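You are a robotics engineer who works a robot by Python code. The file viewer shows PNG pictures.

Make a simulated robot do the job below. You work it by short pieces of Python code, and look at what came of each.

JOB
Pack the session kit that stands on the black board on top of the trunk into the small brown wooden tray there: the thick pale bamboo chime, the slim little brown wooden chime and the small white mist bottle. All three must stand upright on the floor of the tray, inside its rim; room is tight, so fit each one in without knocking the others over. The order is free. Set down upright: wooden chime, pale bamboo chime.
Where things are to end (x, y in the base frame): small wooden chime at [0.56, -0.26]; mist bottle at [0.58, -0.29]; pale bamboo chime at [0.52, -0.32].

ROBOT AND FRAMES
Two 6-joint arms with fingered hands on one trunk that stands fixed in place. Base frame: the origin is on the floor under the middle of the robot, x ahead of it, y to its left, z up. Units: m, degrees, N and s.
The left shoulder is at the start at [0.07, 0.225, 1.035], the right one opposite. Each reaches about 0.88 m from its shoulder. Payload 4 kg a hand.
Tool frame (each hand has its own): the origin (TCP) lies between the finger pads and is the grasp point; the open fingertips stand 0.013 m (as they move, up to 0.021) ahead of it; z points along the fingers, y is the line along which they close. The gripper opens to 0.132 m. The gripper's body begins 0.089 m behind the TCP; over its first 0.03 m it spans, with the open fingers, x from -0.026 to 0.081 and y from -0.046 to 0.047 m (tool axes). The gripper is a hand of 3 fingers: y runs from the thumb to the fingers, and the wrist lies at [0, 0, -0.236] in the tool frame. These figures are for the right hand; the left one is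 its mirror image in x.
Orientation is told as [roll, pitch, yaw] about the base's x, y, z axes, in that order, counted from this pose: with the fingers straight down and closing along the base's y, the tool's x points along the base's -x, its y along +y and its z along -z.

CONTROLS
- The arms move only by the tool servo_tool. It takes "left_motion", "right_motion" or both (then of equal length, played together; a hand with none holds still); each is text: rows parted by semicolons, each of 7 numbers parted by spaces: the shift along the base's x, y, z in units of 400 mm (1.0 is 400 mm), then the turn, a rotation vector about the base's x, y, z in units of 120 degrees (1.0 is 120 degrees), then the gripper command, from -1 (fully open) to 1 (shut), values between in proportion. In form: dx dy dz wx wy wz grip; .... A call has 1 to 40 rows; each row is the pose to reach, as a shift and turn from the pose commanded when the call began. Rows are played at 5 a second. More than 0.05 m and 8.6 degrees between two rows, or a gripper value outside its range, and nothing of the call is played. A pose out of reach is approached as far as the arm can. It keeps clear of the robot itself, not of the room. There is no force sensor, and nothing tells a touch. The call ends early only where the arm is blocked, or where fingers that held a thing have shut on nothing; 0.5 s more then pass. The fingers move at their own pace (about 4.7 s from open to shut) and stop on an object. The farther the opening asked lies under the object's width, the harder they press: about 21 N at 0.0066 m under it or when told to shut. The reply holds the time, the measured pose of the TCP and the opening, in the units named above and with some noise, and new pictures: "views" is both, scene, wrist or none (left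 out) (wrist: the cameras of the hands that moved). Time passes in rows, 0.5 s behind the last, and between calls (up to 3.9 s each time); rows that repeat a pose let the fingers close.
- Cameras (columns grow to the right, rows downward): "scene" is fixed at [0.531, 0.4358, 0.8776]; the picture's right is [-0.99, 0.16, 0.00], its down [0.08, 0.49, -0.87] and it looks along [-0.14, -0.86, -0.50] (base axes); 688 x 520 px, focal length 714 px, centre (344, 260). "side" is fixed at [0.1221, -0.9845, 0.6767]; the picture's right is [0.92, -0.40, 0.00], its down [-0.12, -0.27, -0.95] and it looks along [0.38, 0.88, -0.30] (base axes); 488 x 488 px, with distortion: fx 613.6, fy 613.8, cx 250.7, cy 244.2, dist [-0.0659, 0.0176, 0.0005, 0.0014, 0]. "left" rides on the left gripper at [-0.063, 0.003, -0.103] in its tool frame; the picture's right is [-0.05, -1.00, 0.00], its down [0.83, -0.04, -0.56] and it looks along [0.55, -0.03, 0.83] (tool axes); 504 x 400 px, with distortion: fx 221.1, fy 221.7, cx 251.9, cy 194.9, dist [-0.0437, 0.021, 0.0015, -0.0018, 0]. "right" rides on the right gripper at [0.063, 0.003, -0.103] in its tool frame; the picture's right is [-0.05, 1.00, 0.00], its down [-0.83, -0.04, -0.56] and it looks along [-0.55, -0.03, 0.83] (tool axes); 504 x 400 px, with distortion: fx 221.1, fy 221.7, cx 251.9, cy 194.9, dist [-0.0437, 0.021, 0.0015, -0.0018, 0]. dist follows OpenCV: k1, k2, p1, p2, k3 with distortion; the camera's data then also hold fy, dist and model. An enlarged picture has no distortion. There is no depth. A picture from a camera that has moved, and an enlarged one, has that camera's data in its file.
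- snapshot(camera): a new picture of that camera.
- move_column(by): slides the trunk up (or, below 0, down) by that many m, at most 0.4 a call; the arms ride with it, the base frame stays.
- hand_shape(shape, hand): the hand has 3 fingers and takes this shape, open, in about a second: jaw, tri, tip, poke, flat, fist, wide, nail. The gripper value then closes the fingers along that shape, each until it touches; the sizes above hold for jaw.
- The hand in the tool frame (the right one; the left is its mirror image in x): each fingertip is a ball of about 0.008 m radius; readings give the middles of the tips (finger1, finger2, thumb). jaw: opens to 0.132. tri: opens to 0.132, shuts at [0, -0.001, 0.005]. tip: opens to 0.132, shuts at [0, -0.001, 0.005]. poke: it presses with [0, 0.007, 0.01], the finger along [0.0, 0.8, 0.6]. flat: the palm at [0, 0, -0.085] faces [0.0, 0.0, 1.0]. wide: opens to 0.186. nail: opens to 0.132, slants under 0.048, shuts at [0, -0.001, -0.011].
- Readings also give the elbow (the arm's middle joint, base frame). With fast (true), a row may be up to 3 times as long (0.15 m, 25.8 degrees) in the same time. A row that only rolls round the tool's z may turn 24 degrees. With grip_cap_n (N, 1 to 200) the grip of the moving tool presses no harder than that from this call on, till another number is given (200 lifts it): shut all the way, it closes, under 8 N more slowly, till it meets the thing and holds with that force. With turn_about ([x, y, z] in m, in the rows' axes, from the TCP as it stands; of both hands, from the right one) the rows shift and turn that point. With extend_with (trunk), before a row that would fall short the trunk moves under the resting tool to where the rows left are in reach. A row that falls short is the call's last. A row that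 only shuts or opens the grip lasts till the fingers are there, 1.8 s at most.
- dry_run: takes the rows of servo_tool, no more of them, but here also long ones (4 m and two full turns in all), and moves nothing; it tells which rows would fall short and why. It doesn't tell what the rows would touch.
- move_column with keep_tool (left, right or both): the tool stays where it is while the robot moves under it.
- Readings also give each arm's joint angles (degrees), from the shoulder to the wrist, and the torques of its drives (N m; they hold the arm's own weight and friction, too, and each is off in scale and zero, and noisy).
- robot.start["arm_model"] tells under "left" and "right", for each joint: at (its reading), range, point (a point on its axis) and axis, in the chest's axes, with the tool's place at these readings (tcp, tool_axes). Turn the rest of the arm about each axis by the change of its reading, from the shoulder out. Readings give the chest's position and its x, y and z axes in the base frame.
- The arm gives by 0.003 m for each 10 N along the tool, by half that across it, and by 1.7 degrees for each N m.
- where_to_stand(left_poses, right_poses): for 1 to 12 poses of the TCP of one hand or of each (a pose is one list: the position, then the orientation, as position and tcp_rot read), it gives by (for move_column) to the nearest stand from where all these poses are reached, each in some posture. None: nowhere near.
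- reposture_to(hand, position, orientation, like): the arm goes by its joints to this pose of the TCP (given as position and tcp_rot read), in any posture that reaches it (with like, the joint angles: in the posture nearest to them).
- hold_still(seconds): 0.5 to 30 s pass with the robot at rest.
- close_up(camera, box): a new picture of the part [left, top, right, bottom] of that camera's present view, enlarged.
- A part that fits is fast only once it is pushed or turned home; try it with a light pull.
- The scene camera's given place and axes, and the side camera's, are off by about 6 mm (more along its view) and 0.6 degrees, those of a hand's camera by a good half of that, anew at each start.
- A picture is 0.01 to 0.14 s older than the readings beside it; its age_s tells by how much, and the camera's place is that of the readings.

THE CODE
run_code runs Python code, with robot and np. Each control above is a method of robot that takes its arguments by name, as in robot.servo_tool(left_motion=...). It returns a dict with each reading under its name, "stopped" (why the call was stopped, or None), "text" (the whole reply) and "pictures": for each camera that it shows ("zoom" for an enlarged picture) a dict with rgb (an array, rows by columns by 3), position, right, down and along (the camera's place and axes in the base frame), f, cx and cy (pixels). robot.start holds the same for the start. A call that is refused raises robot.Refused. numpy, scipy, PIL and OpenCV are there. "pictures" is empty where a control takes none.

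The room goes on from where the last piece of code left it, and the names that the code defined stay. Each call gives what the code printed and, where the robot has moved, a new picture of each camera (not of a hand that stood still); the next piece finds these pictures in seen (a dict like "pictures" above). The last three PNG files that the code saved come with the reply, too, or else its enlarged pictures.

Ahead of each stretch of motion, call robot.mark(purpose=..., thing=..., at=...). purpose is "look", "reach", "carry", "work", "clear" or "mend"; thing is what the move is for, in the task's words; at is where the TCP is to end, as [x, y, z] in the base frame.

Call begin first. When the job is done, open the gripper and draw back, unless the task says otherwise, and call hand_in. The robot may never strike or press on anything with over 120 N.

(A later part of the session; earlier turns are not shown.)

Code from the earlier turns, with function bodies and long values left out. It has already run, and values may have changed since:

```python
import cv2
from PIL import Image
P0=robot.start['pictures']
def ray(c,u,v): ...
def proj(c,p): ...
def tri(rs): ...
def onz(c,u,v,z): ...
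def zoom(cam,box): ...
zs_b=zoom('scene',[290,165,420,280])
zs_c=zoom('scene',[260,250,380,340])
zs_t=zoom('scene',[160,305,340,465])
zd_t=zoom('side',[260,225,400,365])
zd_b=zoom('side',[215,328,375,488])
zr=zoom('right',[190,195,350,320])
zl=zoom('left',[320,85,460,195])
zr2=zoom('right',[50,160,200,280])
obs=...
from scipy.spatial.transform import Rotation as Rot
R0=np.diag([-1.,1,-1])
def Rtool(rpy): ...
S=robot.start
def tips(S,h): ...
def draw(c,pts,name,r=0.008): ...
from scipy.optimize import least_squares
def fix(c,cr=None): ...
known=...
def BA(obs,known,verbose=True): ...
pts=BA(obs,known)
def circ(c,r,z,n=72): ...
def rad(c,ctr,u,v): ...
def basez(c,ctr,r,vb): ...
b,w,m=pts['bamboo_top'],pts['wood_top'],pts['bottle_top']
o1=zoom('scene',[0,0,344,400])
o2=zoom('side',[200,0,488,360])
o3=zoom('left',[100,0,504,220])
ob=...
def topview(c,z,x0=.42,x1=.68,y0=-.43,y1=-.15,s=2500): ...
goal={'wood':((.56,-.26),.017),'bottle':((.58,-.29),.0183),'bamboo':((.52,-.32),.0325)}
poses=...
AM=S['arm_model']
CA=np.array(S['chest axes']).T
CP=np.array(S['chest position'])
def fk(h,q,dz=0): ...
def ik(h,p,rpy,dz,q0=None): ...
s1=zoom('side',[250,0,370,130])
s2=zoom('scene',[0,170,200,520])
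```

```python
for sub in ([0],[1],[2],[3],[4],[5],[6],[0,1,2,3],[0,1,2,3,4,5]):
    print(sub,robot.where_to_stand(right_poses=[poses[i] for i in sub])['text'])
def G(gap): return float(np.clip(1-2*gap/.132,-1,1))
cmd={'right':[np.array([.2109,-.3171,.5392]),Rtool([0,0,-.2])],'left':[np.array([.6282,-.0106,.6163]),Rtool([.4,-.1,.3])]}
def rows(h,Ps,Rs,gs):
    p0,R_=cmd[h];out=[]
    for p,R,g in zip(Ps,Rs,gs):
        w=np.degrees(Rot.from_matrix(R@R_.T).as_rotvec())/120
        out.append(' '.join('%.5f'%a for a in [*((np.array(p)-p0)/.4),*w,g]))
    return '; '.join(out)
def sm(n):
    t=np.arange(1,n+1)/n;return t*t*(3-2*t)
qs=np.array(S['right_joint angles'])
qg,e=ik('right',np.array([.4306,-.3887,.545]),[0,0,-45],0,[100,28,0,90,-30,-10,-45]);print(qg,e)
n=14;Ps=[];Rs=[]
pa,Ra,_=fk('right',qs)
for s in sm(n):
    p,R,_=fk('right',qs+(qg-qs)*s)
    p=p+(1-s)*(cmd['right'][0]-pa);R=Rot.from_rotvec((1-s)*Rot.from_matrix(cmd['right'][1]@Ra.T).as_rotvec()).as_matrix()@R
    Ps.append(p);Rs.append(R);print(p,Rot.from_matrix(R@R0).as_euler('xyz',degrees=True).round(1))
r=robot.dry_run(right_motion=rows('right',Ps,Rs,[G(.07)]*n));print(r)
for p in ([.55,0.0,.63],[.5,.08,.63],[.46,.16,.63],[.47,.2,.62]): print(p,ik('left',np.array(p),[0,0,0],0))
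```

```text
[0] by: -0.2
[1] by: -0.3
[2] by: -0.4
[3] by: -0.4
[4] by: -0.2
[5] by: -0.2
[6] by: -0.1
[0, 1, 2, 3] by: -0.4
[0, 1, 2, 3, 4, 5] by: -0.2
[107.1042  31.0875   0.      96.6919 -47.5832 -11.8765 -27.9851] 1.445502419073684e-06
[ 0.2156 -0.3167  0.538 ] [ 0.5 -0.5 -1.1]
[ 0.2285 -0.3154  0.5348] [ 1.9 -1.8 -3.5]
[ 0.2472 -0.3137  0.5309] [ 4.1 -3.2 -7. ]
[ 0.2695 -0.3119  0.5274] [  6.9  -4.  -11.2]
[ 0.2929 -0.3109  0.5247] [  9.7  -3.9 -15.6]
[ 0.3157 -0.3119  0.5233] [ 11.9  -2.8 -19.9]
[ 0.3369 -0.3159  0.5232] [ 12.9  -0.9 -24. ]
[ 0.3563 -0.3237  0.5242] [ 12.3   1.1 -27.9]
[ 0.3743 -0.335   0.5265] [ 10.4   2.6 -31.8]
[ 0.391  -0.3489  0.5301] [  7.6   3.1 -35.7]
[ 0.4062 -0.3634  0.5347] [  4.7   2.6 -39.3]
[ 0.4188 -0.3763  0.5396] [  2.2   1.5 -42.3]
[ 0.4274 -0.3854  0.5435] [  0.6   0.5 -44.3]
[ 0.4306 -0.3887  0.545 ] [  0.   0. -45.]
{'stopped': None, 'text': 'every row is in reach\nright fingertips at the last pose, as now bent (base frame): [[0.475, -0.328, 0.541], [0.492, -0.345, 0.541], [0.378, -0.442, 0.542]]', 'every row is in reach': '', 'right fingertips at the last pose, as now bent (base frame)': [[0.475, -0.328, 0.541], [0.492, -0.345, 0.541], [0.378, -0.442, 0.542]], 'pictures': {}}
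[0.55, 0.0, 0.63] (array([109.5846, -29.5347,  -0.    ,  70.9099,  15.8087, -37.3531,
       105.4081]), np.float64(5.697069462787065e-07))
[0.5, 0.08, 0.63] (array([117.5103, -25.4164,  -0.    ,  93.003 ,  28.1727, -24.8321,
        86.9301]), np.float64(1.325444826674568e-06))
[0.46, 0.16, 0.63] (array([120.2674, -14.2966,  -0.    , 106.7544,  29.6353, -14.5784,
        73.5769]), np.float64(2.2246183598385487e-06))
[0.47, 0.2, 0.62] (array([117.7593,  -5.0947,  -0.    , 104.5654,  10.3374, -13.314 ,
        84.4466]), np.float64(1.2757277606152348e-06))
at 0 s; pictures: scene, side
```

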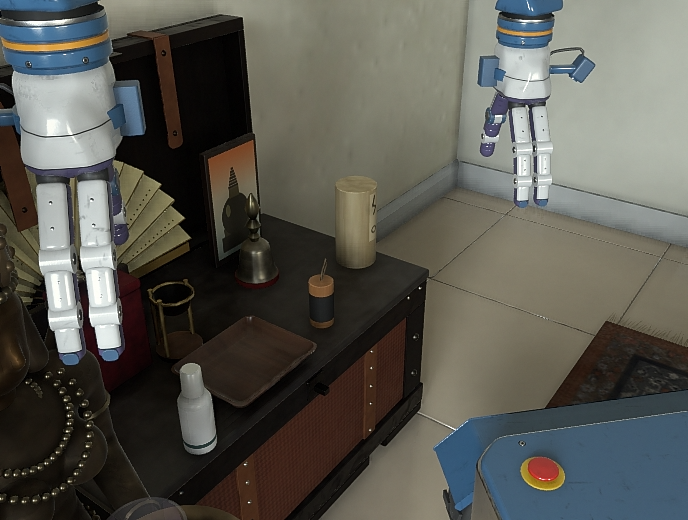

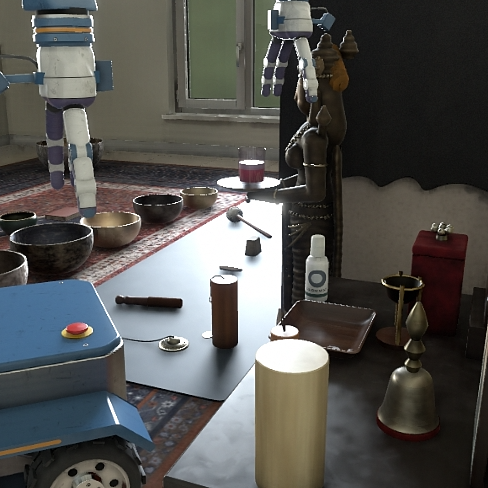

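```python
pl0=cmd['left'][0];pl1=np.array([.42,.225,.665])
PL=[]
for s in sm(n):
    p=pl0+(pl1-pl0)*np.array([s,s+.45*s*(1-s),s+.8*s*(1-s)]);PL.append(p)
q=np.array(S['left_joint angles']);mn=[]
for p in [pl0]+PL:
    q,e=ik('left',p,[0,0,0],0,q);mn.append(q[[1,4,5]].round(0))
print(np.array(mn).T)
RL=[cmd['left'][1]]*n
lm=rows('left',PL,RL,[-1]*n);rm=rows('right',Ps,Rs,[G(.066)]*n)
d=robot.dry_run(left_motion=lm,right_motion=rm);print(d['text'])
def show(r):
    print('stopped',r['stopped'])
    for k in ('clock','right_position','right_tcp_rot','right_finger_gap','right_fingertips','right_joint angles','right_joint torques','chest position'): print(' ',k,r.get(k))
if 'every row is in reach' in d['text']:
    robot.mark(purpose='reach',thing='small wooden chime',at=[.4306,-.3887,.342])
    r=robot.servo_tool(left_motion=lm,right_motion=rm);print(r['text'])
    cmd['right']=[Ps[-1],Rs[-1]];cmd['left']=[PL[-1],RL[-1]]
```

```text
[[-23. -23. -22. -22. -21. -20. -18. -15. -13. -10.  -7.  -4.  -2.  -0.
    0.]
 [ -1.   0.   3.   6.   9.  12.  15.  17.  18.  17.  15.  11.   6.   1.
   -1.]
 [-58. -55. -51. -45. -40. -35. -31. -26. -22. -19. -16. -13. -11.  -9.
   -9.]]
every row is in reach
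left fingertips at the last pose, as now bent (base frame): [[0.43, 0.3, 0.661], [0.406, 0.3, 0.661], [0.419, 0.151, 0.661]]
right fingertips at the last pose, as now bent (base frame): [[0.475, -0.328, 0.541], [0.492, -0.345, 0.541], [0.378, -0.442, 0.542]]
clock: 3.9
left_position: [0.4181, 0.2255, 0.6663]
left_tcp_rot: [0.3, -0.3, 0.4]
left_finger_gap: 0.1319
left_shape: jaw
left_fingertips: [[-0.0117, 0.0734, 0.0041], [0.0126, 0.0738, 0.0051], [0.0, -0.0748, 0.0043]]
left_joint angles: [129.7, -0.2, 0.0, 123.9, -2.2, -4.4, 92.7]
left_joint torques: [16.93, -0.81, 0.04, 0.15, 0.35, 0.08, 0.15]
left_elbow: [0.3395, 0.2234, 1.2184]
right_position: [0.4315, -0.3897, 0.5454]
right_tcp_rot: [0.0, 0.7, -44.8]
right_finger_gap: 0.0659
right_shape: jaw
right_fingertips: [[0.0118, 0.0414, 0.0044], [-0.0121, 0.0409, 0.0055], [-0.0003, -0.0423, 0.0043]]
right_joint angles: [108.8, 33.6, 0.0, 99.6, -58.3, -11.2, -19.6]
right_joint torques: [12.2, -1.72, -0.09, -1.11, -0.06, 0.12, 0.08]
right_elbow: [0.3319, -0.4029, 1.0922]
left joints allow a turn about the tool's z of: [260.0, -80.0]
right joints allow a turn about the tool's z of: [200.0, -150.0]
trunk travel left (down, up): [-0.568, 0.272]
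chest position: [0.0197, -0.001, 1.0399]
chest axes: [[0.9998, 0.0002, -0.0191], [-0.0002, 1.0, 0.0], [0.0191, 0.0, 0.9998]]
at 4 s; pictures: scene, right, left, side
```

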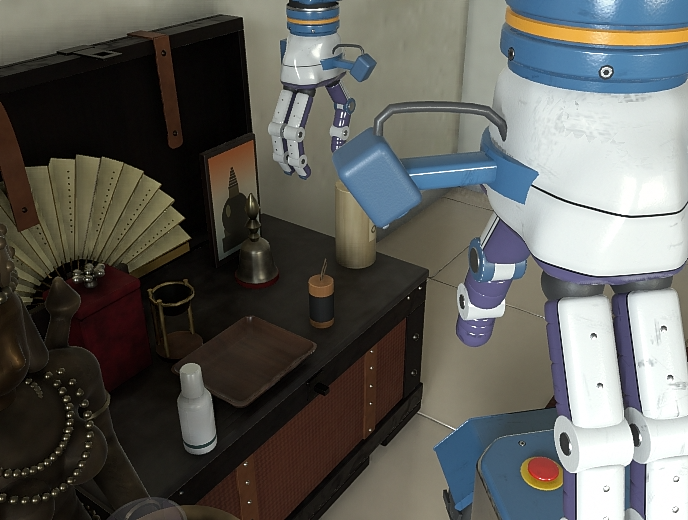

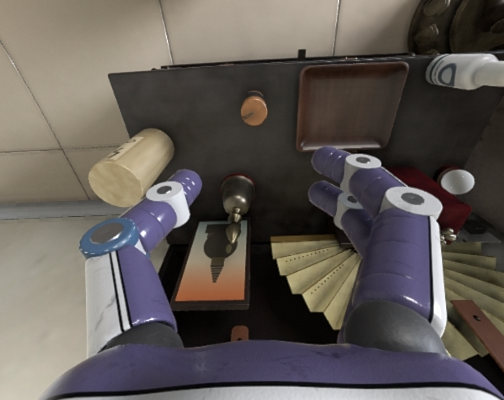

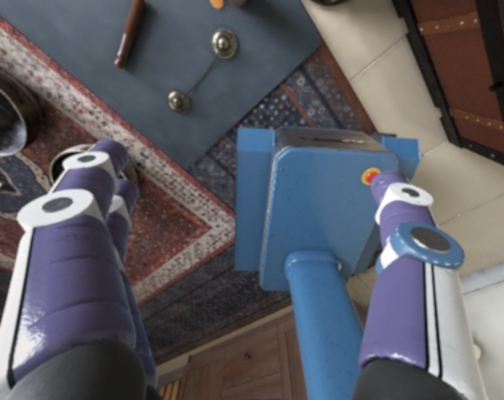

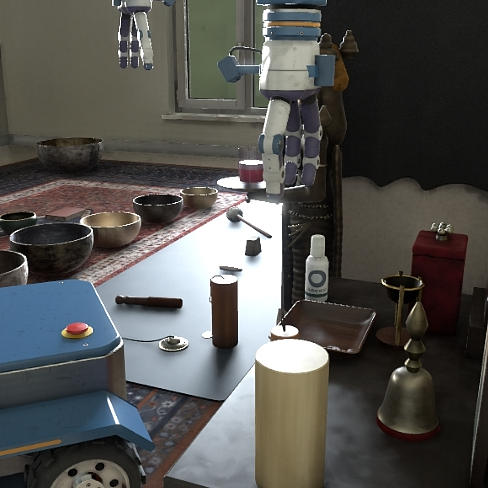

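```python
r1=r
h1=zoom('right',[285,45,425,165]);h1['id']='right'
h2=zoom('right',[75,75,285,220]);h2['id']='right'
h3=zoom('right',[400,30,504,115]);h3['id']='right'
for k in ('A','B','C','D'): print(k,proj(fix(h1),pts[k]))
for k in ('wood_top','loop_top','bamboo_top'): print(k,proj(fix(h2),pts[k]))
print(h1['position'],h1['along'],h2['position'],h2['along'],h3['position'],h3['along'])
def gam(c,g=.6): return (255*(c['rgb']/255.)**g).astype(np.uint8)
for nme,c in (('h1',h1),('h2',h2),('h3',h3)): Image.fromarray(cv2.resize(gam(c),None,fx=2,fy=2,interpolation=cv2.INTER_CUBIC)).save(nme+'.png')
```

```text
right [285, 45, 425, 165] 704.2 -85.2 490.7
right [75, 75, 285, 220] 520.4 424.5 312.1
right [400, 30, 504, 115] 996.8 -673.3 763.9
A [[424.0993  58.0099]]
B [[342.311  330.7091]]
C [[ 61.0886 344.0632]]
D [[78.2857 76.905 ]]
wood_top [[427.3915 112.2065]]
loop_top [[405.6671 126.5116]]
bamboo_top [[ 96.9833 285.8441]]
[ 0.3914 -0.343   0.6503] [ 0.3667 -0.4053 -0.8374] [ 0.3914 -0.343   0.6503] [ 0.3667 -0.4053 -0.8374] [ 0.3914 -0.343   0.6503] [ 0.3667 -0.4053 -0.8374]
at 4 s; pictures: h1.png, h2.png, h3.png
```

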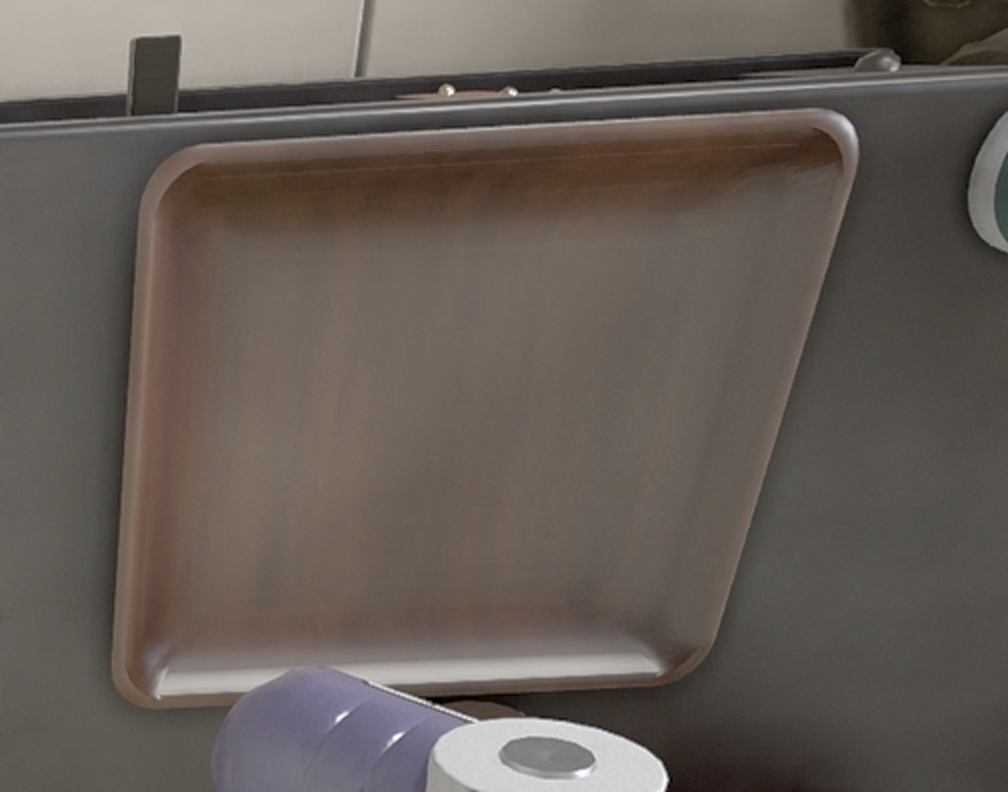

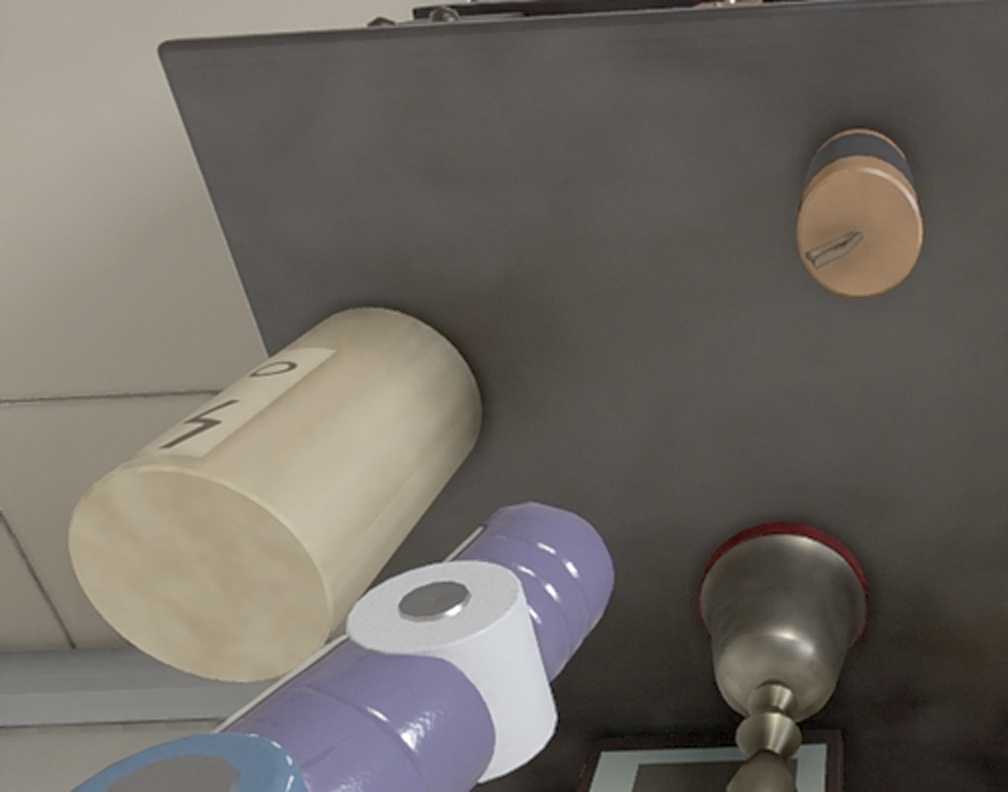

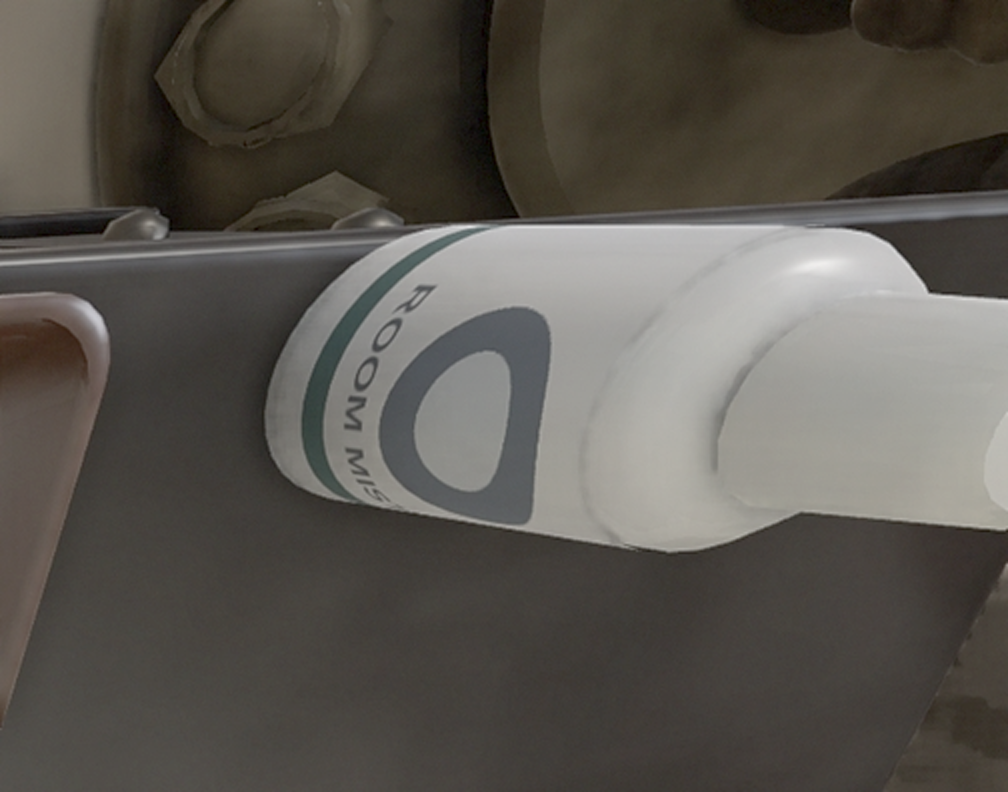

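```python
obs['wood_top'].append((h2,429.7,116));obs['loop_top'].append((h2,406,131));obs['bamboo_top'].append((h2,102,290))
obs['A'].append((h1,423,59));obs['B'].append((h1,349,336));obs['C'].append((h1,61,348));obs['D'].append((h1,79,80))
pts=BA(obs,known)
r=robot.move_column(by=-.125);show(r);print(r['left_position'])
cmd['right'][0]=cmd['right'][0]+[0,0,-.125];cmd['left'][0]=cmd['left'][0]+[0,0,-.125]
r2=r
h4=zoom('right',[150,70,360,235]);h4['id']='right'
h5=zoom('right',[310,45,504,205]);h5['id']='right'
for k in ('wood_top','loop_top'): print(k,proj(fix(h4),pts[k])*2)
for k in 'ABCD': print(k,proj(fix(h5),pts[k])*2)
for nme,c in (('h4',h4),('h5',h5)): Image.fromarray(cv2.resize(gam(c),None,fx=2,fy=2,interpolation=cv2.INTER_CUBIC)).save(nme+'.png')
```

```text
cost 16.077544670068495 {'scene': array([ 0.0024, -0.0023, -0.0005, -0.0059, -0.0021,  0.0064]), 'side': array([ 0.0026, -0.0021, -0.0046,  0.0012,  0.0051,  0.0016]), 'right': array([-0.0031, -0.0004, -0.0082, -0.0038, -0.0042, -0.0018]), 'left': array([ 0.0001,  0.001 ,  0.0024, -0.0016, -0.0021, -0.0006])}
bottle_top [ 0.5981 -0.1762  0.4019] [0.0002 0.0001 0.0003 0.0004] [0.0009 0.0015 0.0016]
wood_top [ 0.4313 -0.3902  0.3615] [0.0002 0.0003 0.0002 0.0004] [0.0008 0.0011 0.0013]
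loop_top [ 0.4233 -0.398   0.391 ] [0.0004 0.0001 0.0004 0.0003] [0.0008 0.0011 0.0012]
bamboo_top [ 0.3534 -0.5584  0.4248] [0.0002 0.0003 0.0005] [0.0008 0.0013 0.0013]
A [ 0.5505 -0.2091  0.3123] [0.0011 0.0013 0.0009 0.0009 0.0013] [0.0012 0.0016 0.0018]
B [ 0.6344 -0.2928  0.3133] [0.0016 0.0006 0.0013 0.0012 0.002 ] [0.0013 0.0017 0.002 ]
C [ 0.5336 -0.3943  0.3126] [0.0018 0.0026 0.0014 0.0005 0.0004] [0.0012 0.0015 0.0018]
D [ 0.4491 -0.3101  0.3127] [0.0004 0.0007 0.0005] [0.0013 0.0015 0.002 ]
stopped None
  clock 6.0
  right_position [0.4318, -0.389, 0.4216]
  right_tcp_rot [0.0, 0.7, -44.8]
  right_finger_gap 0.0659
  right_fingertips [[0.0118, 0.0414, 0.0044], [-0.0121, 0.0409, 0.0055], [-0.0003, -0.0423, 0.0043]]
  right_joint angles [108.8, 33.3, 0.0, 99.3, -56.9, -11.3, -20.7]
  right_joint torques [12.26, -2.74, 0.03, -1.56, 0.09, 0.12, -0.02]
  chest position [0.017, 0.0007, 0.9142]
[0.4182, 0.2274, 0.5415]
right [150, 70, 360, 235] 520.2 243.4 300.2
right [310, 45, 504, 205] 532.9 -130.5 371.1
wood_top [[498.9773 380.4323]]
loop_top [[424.698  456.7309]]
A [[927.8877 125.8372]]
B [[653.8098 698.0875]]
C [[ 48.8227 722.0712]]
D [[118.6608 169.8877]]
at 6 s; pictures: scene, right, left, side, h4.png, h5.png
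```

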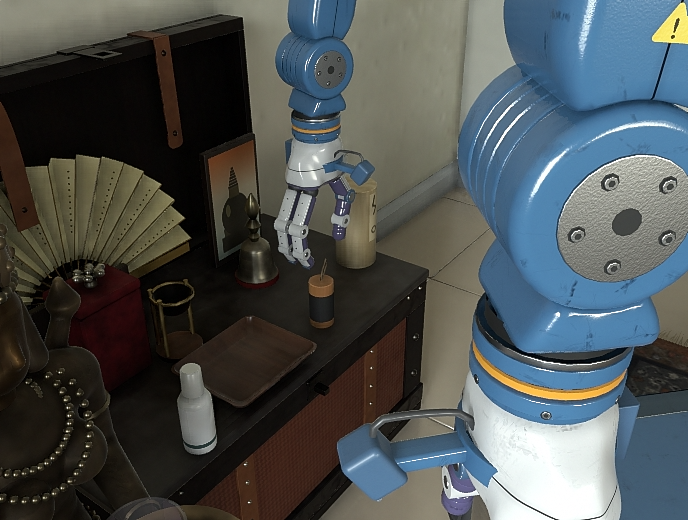

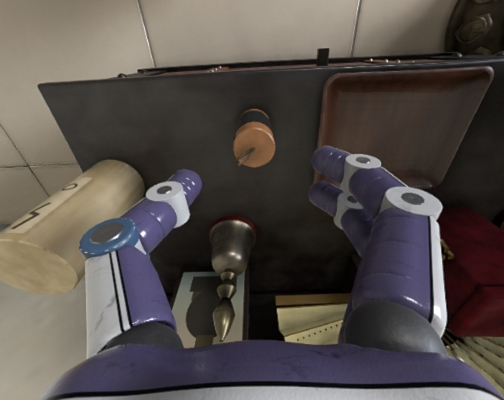

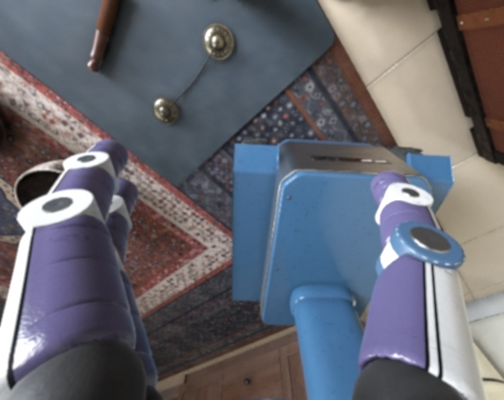

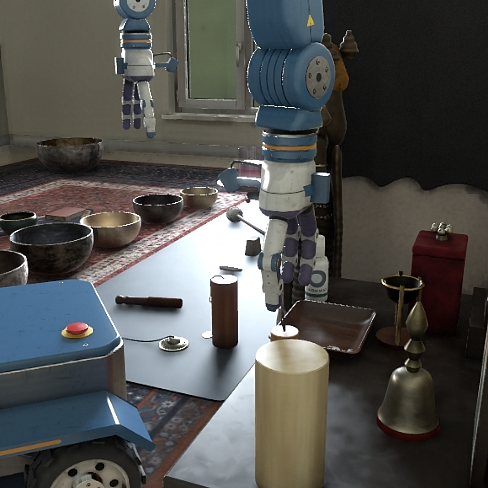

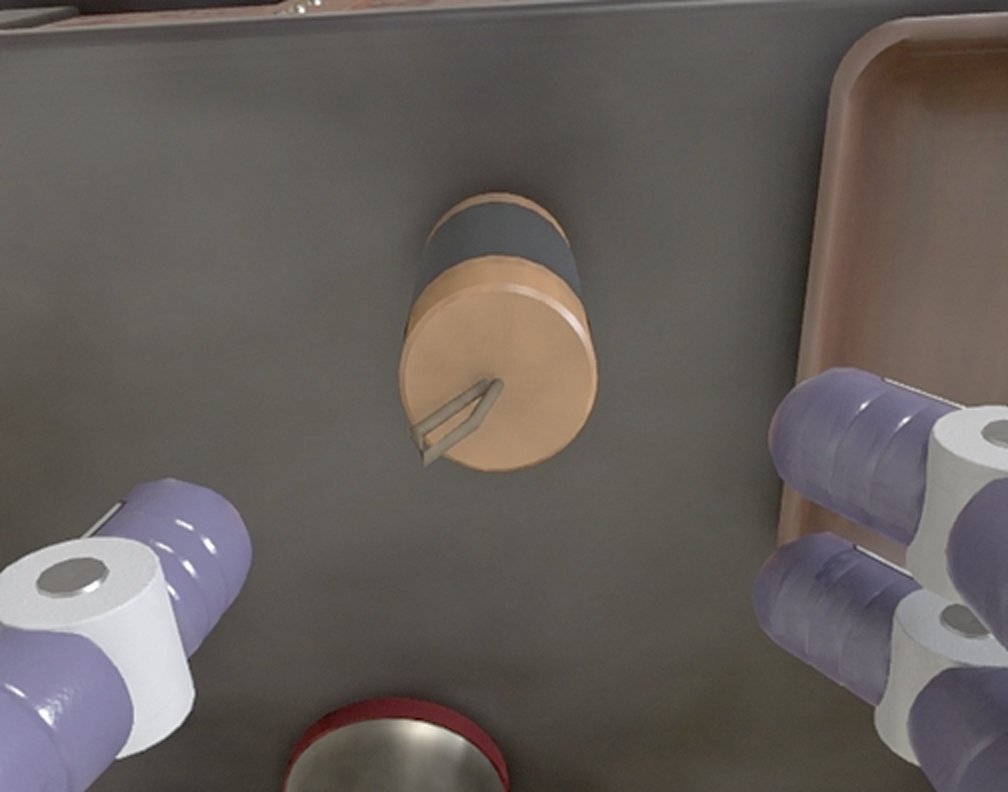

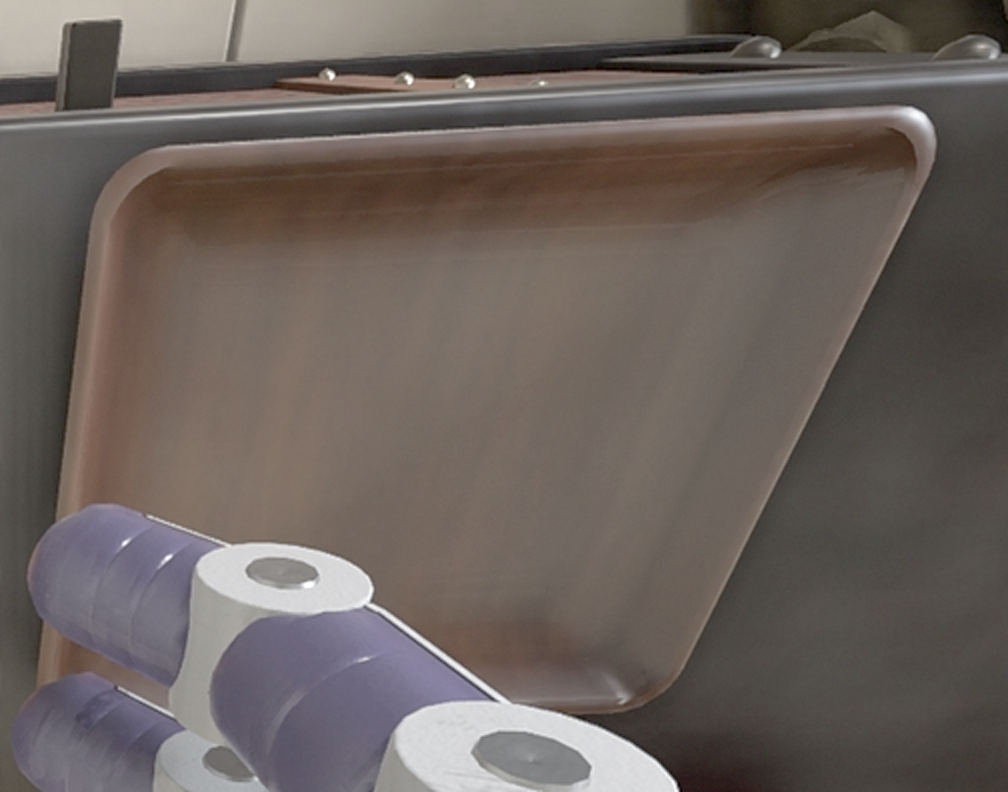

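```python
TC=np.mean([pts[k] for k in 'ABCD'],0)
U=(pts['A']-pts['D']+pts['B']-pts['C']);U[2]=0;U/=np.linalg.norm(U);V=np.array([U[1],-U[0],0]);print(TC,U)
def T2W(u,v,z): 
    p=TC+u*U+v*V;p[2]=z;return p
def rect(c,z,hu=.085,hv=.07,s=4000):
    us=np.arange(-hu,hu,1/s);vs=np.arange(-hv,hv,1/s);A,B=np.meshgrid(us,vs)
    Pw=TC+A.reshape(-1,1)*U+B.reshape(-1,1)*V;Pw[:,2]=z
    uv=proj(fix(c),Pw).astype(np.float32)
    return cv2.remap(c['rgb'].astype(np.float32),uv[:,0].reshape(A.shape),uv[:,1].reshape(A.shape),cv2.INTER_LINEAR)
zs_t2=zoom('scene',[170,305,322,415]);zs_t2['id']='scene'
def hp(im):
    g=np.log(im.sum(2)+5);return cv2.GaussianBlur(g,(0,0),sigmaX=2.5,sigmaY=8)-cv2.GaussianBlur(g,(0,0),sigmaX=14,sigmaY=8)
zs=np.arange(.288,.31,.0005)
for na,a,nb,b_ in (('h1',h1,'scene',zs_t2),('h5',h5,'scene',zs_t2),('h5',h5,'h1',h1),('h5',h5,'zl',zl),('zr',zr,'h1',h1),('zr',zr,'scene',zs_t2)):
    sc=[np.corrcoef(hp(rect(a,z,.042,.022)).ravel(),hp(rect(b_,z,.042,.022)).ravel())[0,1] for z in zs]
    print(na,nb,zs[np.argmax(sc)].round(4),np.max(sc).round(2))
b,w,m=pts['bamboo_top'],pts['wood_top'],pts['bottle_top']
print('board',basez(zs_b,b,.0325,468),basez(zs_c,w,.017,450),basez(zs_t,m,.0175,486))
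plan={'wood':(.035,-.018,.017),'bottle':(.033,.022,.0183),'bamboo':(-.022,-.001,.0325)}
for k,(u,v,_) in plan.items(): print(k,T2W(u,v,0))
for nme,c in (('t1',h1),('t2',zs_t2),('t3',h5)):
    im=rect(c,.298);lo,hi=np.percentile(im[60:-60,60:-60],[1,97]);im=np.clip((im-lo*.7)/(hi*1.1-lo*.7)*255,0,255).astype(np.uint8)
    for k,(u,v,rr) in plan.items(): cv2.circle(im,(int((u+.085)*4000),int((v+.07)*4000)),int(rr*4000),(0,255,0),1)
    Image.fromarray(im).save(nme+'.png')
```

```text
[ 0.5419 -0.3016  0.3127] [0.7066 0.7076 0.    ]
scene [170, 305, 322, 415] 3233.3 787.6 -192.6
h1 scene 0.298 0.93
h5 scene 0.2975 0.75
h5 h1 0.2945 0.78
h5 zl 0.297 0.74
zr h1 0.296 0.9
zr scene 0.2975 0.93
board 0.29299999999999526 0.2937999999999952 0.29419999999999513
wood [ 0.5539 -0.2641  0.    ]
bottle [ 0.5808 -0.2938  0.    ]
bamboo [ 0.5256 -0.3164  0.    ]
at 6 s; pictures: t1.png, t2.png, t3.png
```

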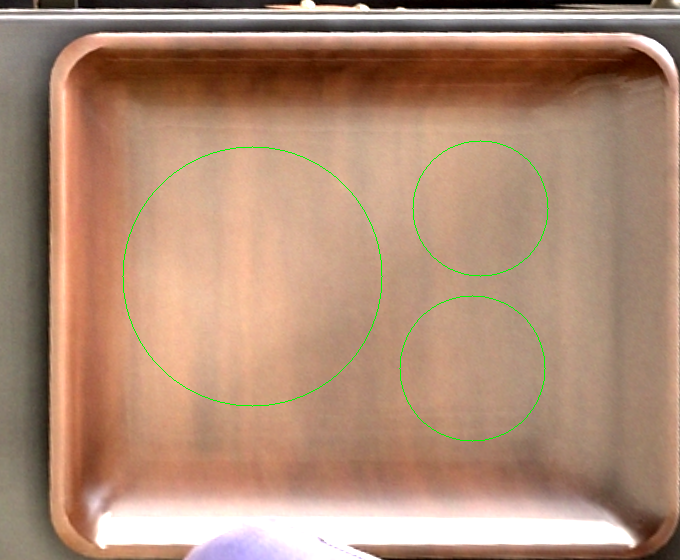

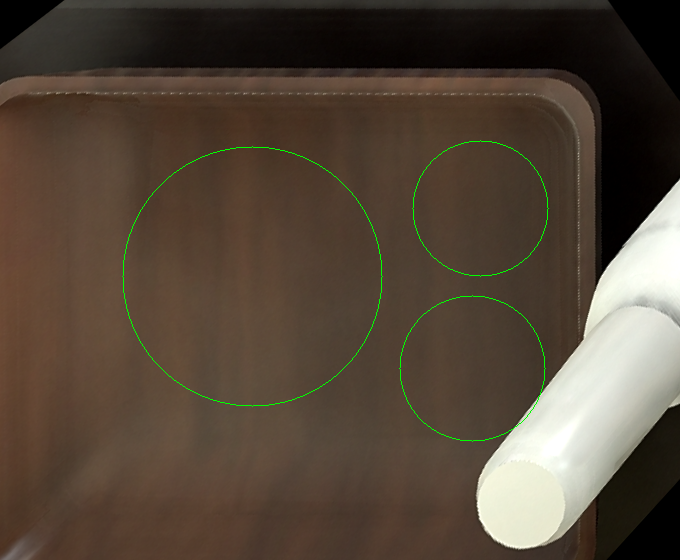

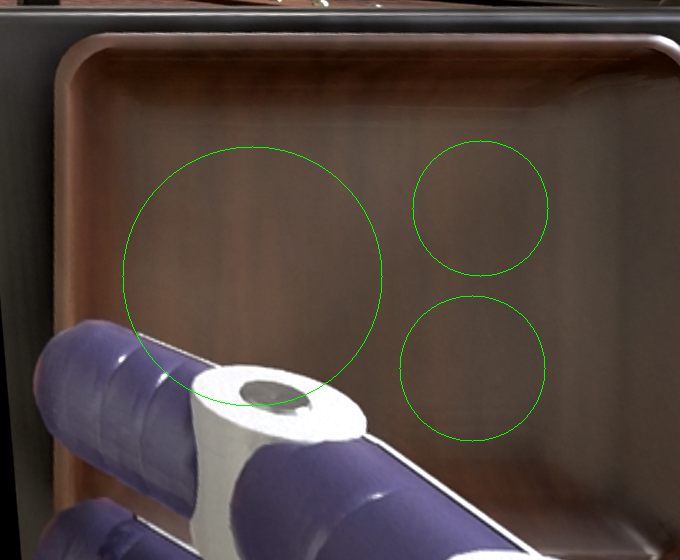

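```python
from scipy.interpolate import PchipInterpolator
from scipy.spatial.transform import Slerp
def play(Ps,Rs,gs,**kw):
    r=robot.servo_tool(right_motion=rows('right',Ps,Rs,gs),**kw);show(r)
    if r['stopped'] is None: cmd['right']=[np.array(Ps[-1]),Rs[-1]]
    else: print(r['text'])
    return r
def line(p1,R1,n):
    p0,Ra=cmd['right'];sl=Slerp([0,1],Rot.from_matrix([Ra,R1]))
    return [p0+(np.array(p1)-p0)*s for s in sm(n)],[sl(s).as_matrix() for s in sm(n)]
R45=Rtool([0,0,-45])
Ps,Rs=line([.4308,-.3900,.344],R45,7)
gs=[G(g) for g in (.066,.066,.062,.058,.054,.05,.046)]
robot.mark(purpose='reach',thing='small wooden chime',at=[.4308,-.39,.344])
r=play(Ps+[Ps[-1]],Rs+[Rs[-1]],gs+[1],grip_cap_n=10)
g1=zoom('scene',[270,240,380,340]);g1['id']='scene'
```

```text
stopped None
  clock 9.9
  right_position [0.4298, -0.3889, 0.3445]
  right_tcp_rot [0.0, 0.0, -45.2]
  right_finger_gap 0.0277
  right_fingertips [[0.0122, 0.021, 0.005], [-0.0129, 0.0215, 0.006], [0.0008, -0.0217, 0.0027]]
  right_joint angles [93.5, 26.5, 0.0, 87.1, -11.9, -5.1, -59.3]
  right_joint torques [13.4, -0.62, -0.01, -1.58, -0.08, -0.06, 0.04]
  chest position [0.0171, 0.0005, 0.9142]
scene [270, 240, 380, 340] 3714.6 442.8 104.0
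at 10 s; pictures: scene, right, side, 046_zoom.png
```

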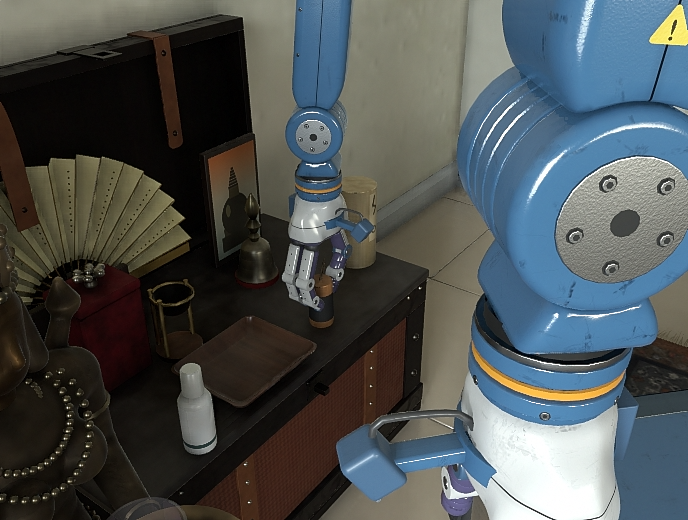

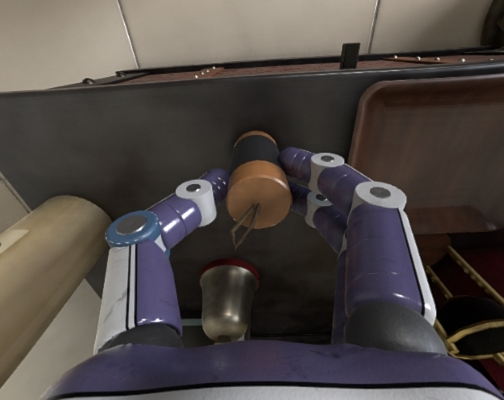

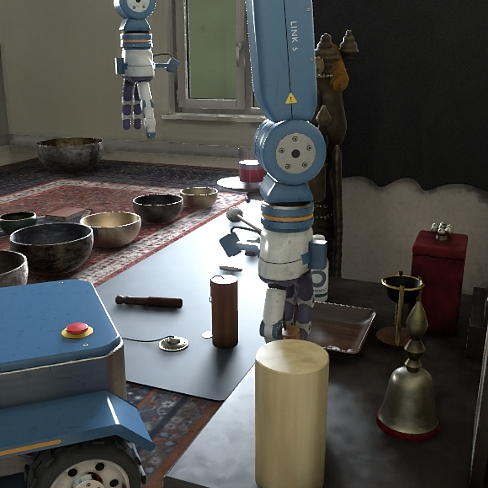

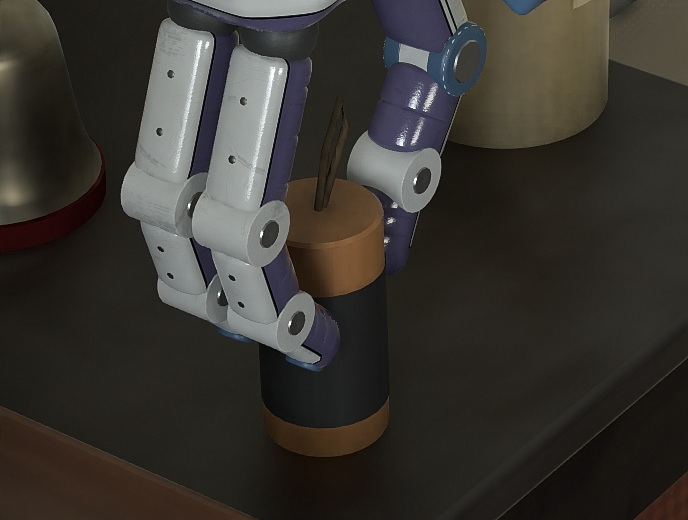

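```python
def arc(wps,R1,n,rad_=.03,rot=(0.,1.)):
    p0,Ra=cmd['right'];W=[np.array(p0)]+[np.array(p,float) for p in wps];D=[W[0]]
    for i in range(1,len(W)-1):
        a,b,c=W[i-1:i+2];la,lc=np.linalg.norm(a-b),np.linalg.norm(c-b)
        ra=min(rad_,la*(.8 if i==1 else .5));rc=min(rad_,lc*(.8 if i==len(W)-2 else .5))
        s,e=b+(a-b)/la*ra,b+(c-b)/lc*rc
        D+=[(1-t)**2*s+2*t*(1-t)*b+t*t*e for t in np.linspace(0,1,15)]
    D=np.array(D+[W[-1]]);L=np.r_[0,np.cumsum(np.linalg.norm(np.diff(D,axis=0),axis=1)+1e-9)]
    sl=Slerp([0,1],Rot.from_matrix([Ra,R1]))
    return [np.array([np.interp(s*L[-1],L,D[:,k]) for k in range(3)]) for s in sm(n)],[sl(np.clip((s-rot[0])/(rot[1]-rot[0]),0,1)).as_matrix() for s in sm(n)]
rg=r
hg=zoom('right',[190,115,330,260]);hg['id']='right'
pw=T2W(.037,-.0195,.358);p0=cmd['right'][0]
Ps,Rs=arc([[p0[0],p0[1],.388],[pw[0],pw[1],.388],pw],R45,15,.03)
print(np.array(Ps))
robot.mark(purpose='carry',thing='small wooden chime',at=[float(pw[0]),float(pw[1]),.348])
r=play(Ps,Rs,[1]*len(Ps))
c1=zoom('scene',[185,305,305,415]);c1['id']='scene'
c2=zoom('side',[260,250,360,350]);c2['id']='side'
c3=zoom('right',[190,115,330,260]);c3['id']='right'
def overlay(c,name,cyls,sc=1,g=.7):
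    im=cv2.resize(gam(c,g),None,fx=sc,fy=sc,interpolation=cv2.INTER_CUBIC)
    for ctr,rr,zz in cyls:
        for z in zz:
            uv=(proj(fix(c),circ(ctr,rr,z,37))+.5)*sc-.5
            for u,v in uv:
                if abs(u)<5000 and abs(v)<5000: cv2.circle(im,(int(round(u)),int(round(v))),1,(0,255,0),-1)
    Image.fromarray(im).save(name)
d=np.array(r['right_position'])-rg['right_position'];wc=pts['wood_top']+d;print(wc)
for nme,c,s_ in (('c1',c1,1),('c2',c2,1.5),('c3',c3,2)): overlay(c,nme+'.png',[(wc,.017,[wc[2],.2937+d[2]])],s_)
```

```text
right [190, 115, 330, 260] 598.1 229.1 218.4
[[ 0.4308 -0.39    0.3469]
 [ 0.4308 -0.39    0.3552]
 [ 0.4315 -0.3893  0.3679]
 [ 0.4371 -0.3834  0.3819]
 [ 0.4496 -0.3704  0.3879]
 [ 0.4644 -0.355   0.388 ]
 [ 0.4801 -0.3387  0.388 ]
 [ 0.4961 -0.3221  0.388 ]
 [ 0.5118 -0.3058  0.388 ]
 [ 0.5266 -0.2904  0.388 ]
 [ 0.54   -0.2765  0.3873]
 [ 0.5502 -0.2659  0.3805]
 [ 0.5539 -0.2619  0.3692]
 [ 0.5542 -0.2616  0.3609]
 [ 0.5542 -0.2616  0.358 ]]
stopped None
  clock 13.3
  right_position [0.5552, -0.2622, 0.3593]
  right_tcp_rot [-0.2, -0.3, -45.2]
  right_finger_gap 0.0276
  right_fingertips [[0.0122, 0.021, 0.005], [-0.0129, 0.0215, 0.006], [0.0008, -0.0217, 0.0027]]
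  right_joint angles [90.2, 4.3, 0.0, 66.9, -0.6, -22.1, -48.6]
  right_joint torques [16.47, 0.83, -0.19, -2.82, -0.01, 0.11, 0.04]
  chest position [0.0172, 0.0006, 0.9142]
scene [185, 305, 305, 415] 3376.9 812.0 -212.7
side [260, 250, 360, 350] 2986.0 -45.3 -28.4
right [190, 115, 330, 260] 598.1 229.1 218.4
[ 0.5567 -0.2635  0.3763]
at 13 s; pictures: scene, right, side, c1.png, c2.png, c3.png
```

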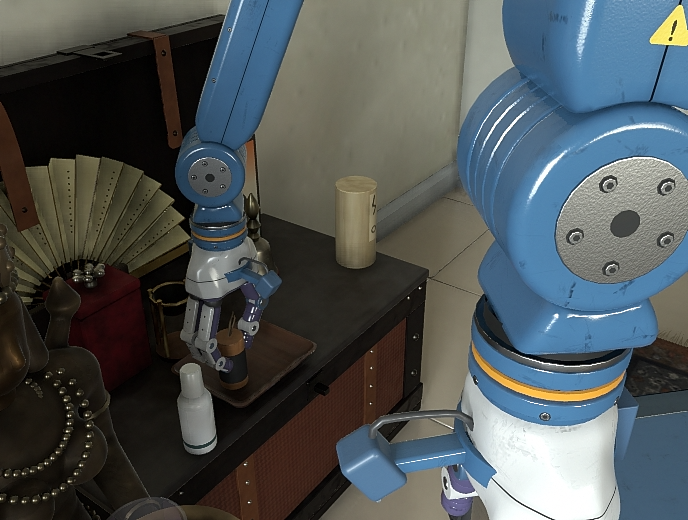

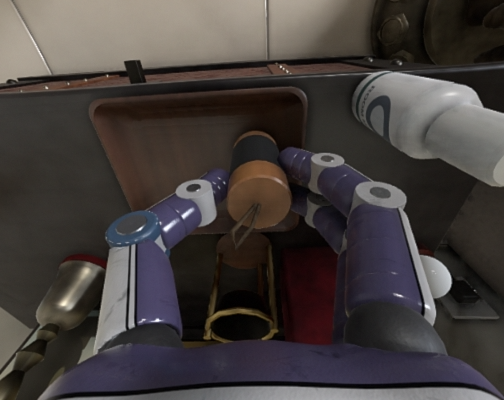

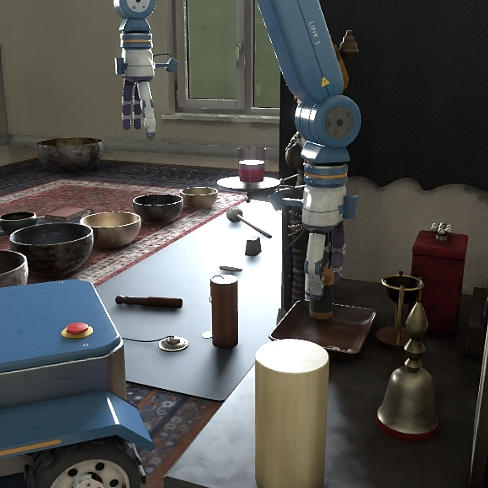

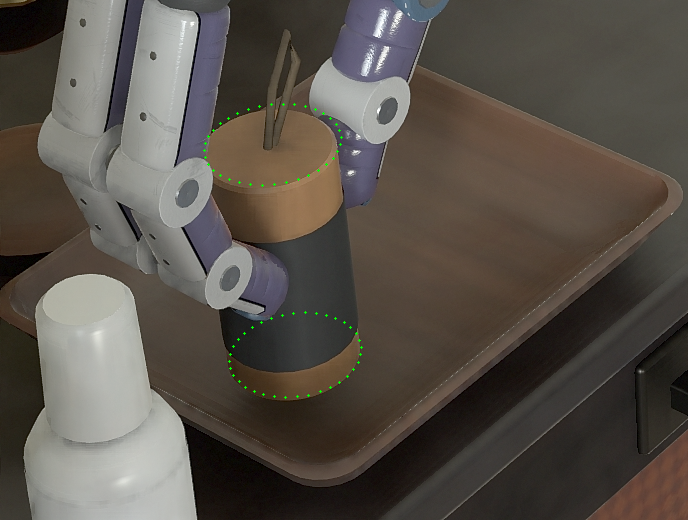

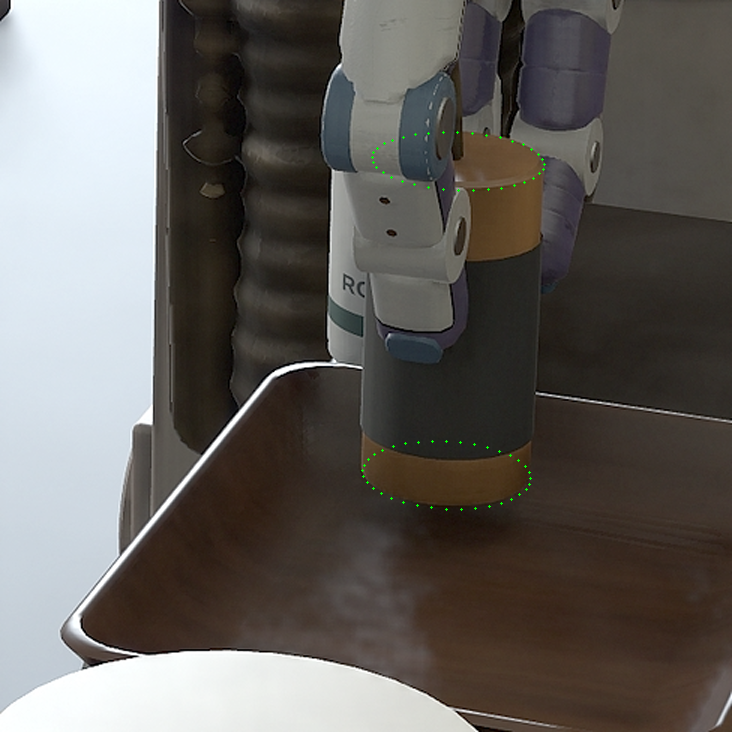

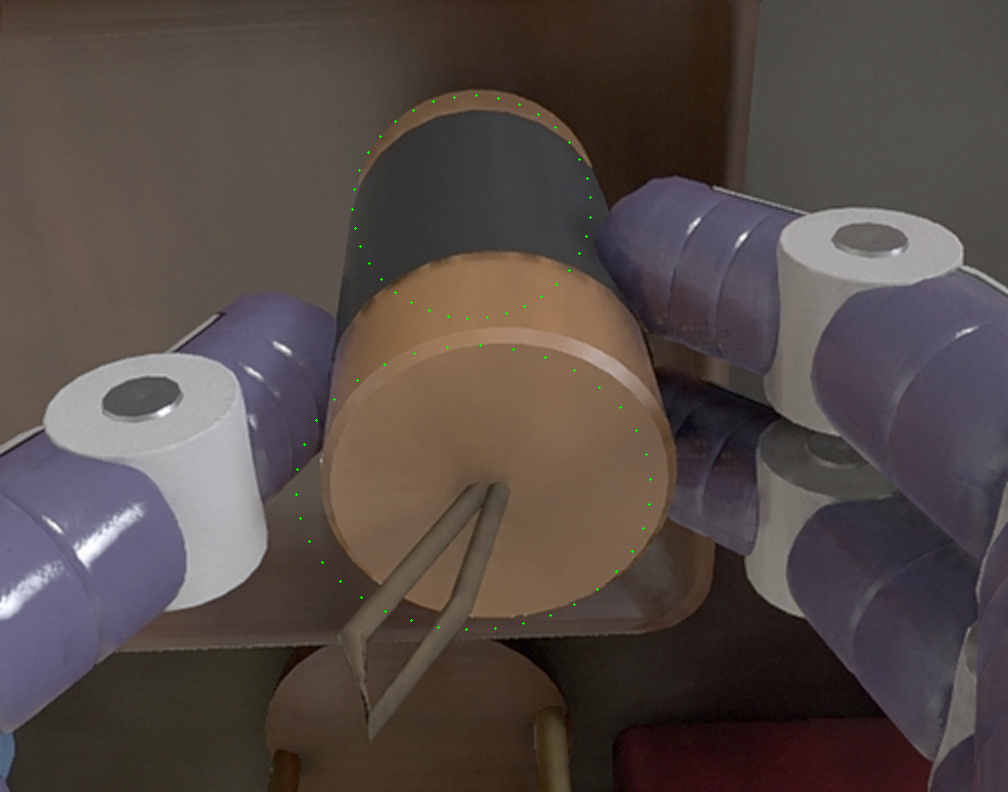

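```python
p=cmd['right'][0]+np.array([-.0014,.001,-.0112])
Ps,Rs=line(p,R45,4)
r=play(Ps,Rs,[1]*4)
c1=zoom('scene',[185,305,305,415]);c1['id']='scene'
c2=zoom('side',[260,250,360,350]);c2['id']='side'
d=np.array(r['right_position'])-rg['right_position'];wc=pts['wood_top']+d;print(wc,.2937+d[2])
for nme,c,s_ in (('c1',c1,1),('c2',c2,1.5)): overlay(c,nme+'.png',[(wc,.017,[.2975+.0678,.2975])],s_)
```

```text
stopped None
  clock 14.5
  right_position [0.5546, -0.2609, 0.3479]
  right_tcp_rot [0.0, -0.3, -45.1]
  right_finger_gap 0.0268
  right_fingertips [[0.0118, 0.0205, 0.0056], [-0.0128, 0.0201, 0.005], [0.0001, -0.0228, 0.0039]]
  right_joint angles [88.3, 4.1, 0.0, 65.1, -0.3, -22.0, -48.7]
  right_joint torques [16.07, -0.35, -0.19, -2.78, 0.02, 0.11, 0.08]
  chest position [0.017, 0.0006, 0.9142]
scene [185, 305, 305, 415] 3376.9 812.0 -212.7
side [260, 250, 360, 350] 2986.0 -45.3 -28.4
[ 0.5561 -0.2622  0.3649] 0.29710000000000003
at 15 s; pictures: scene, right, side, c1.png, c2.png
```

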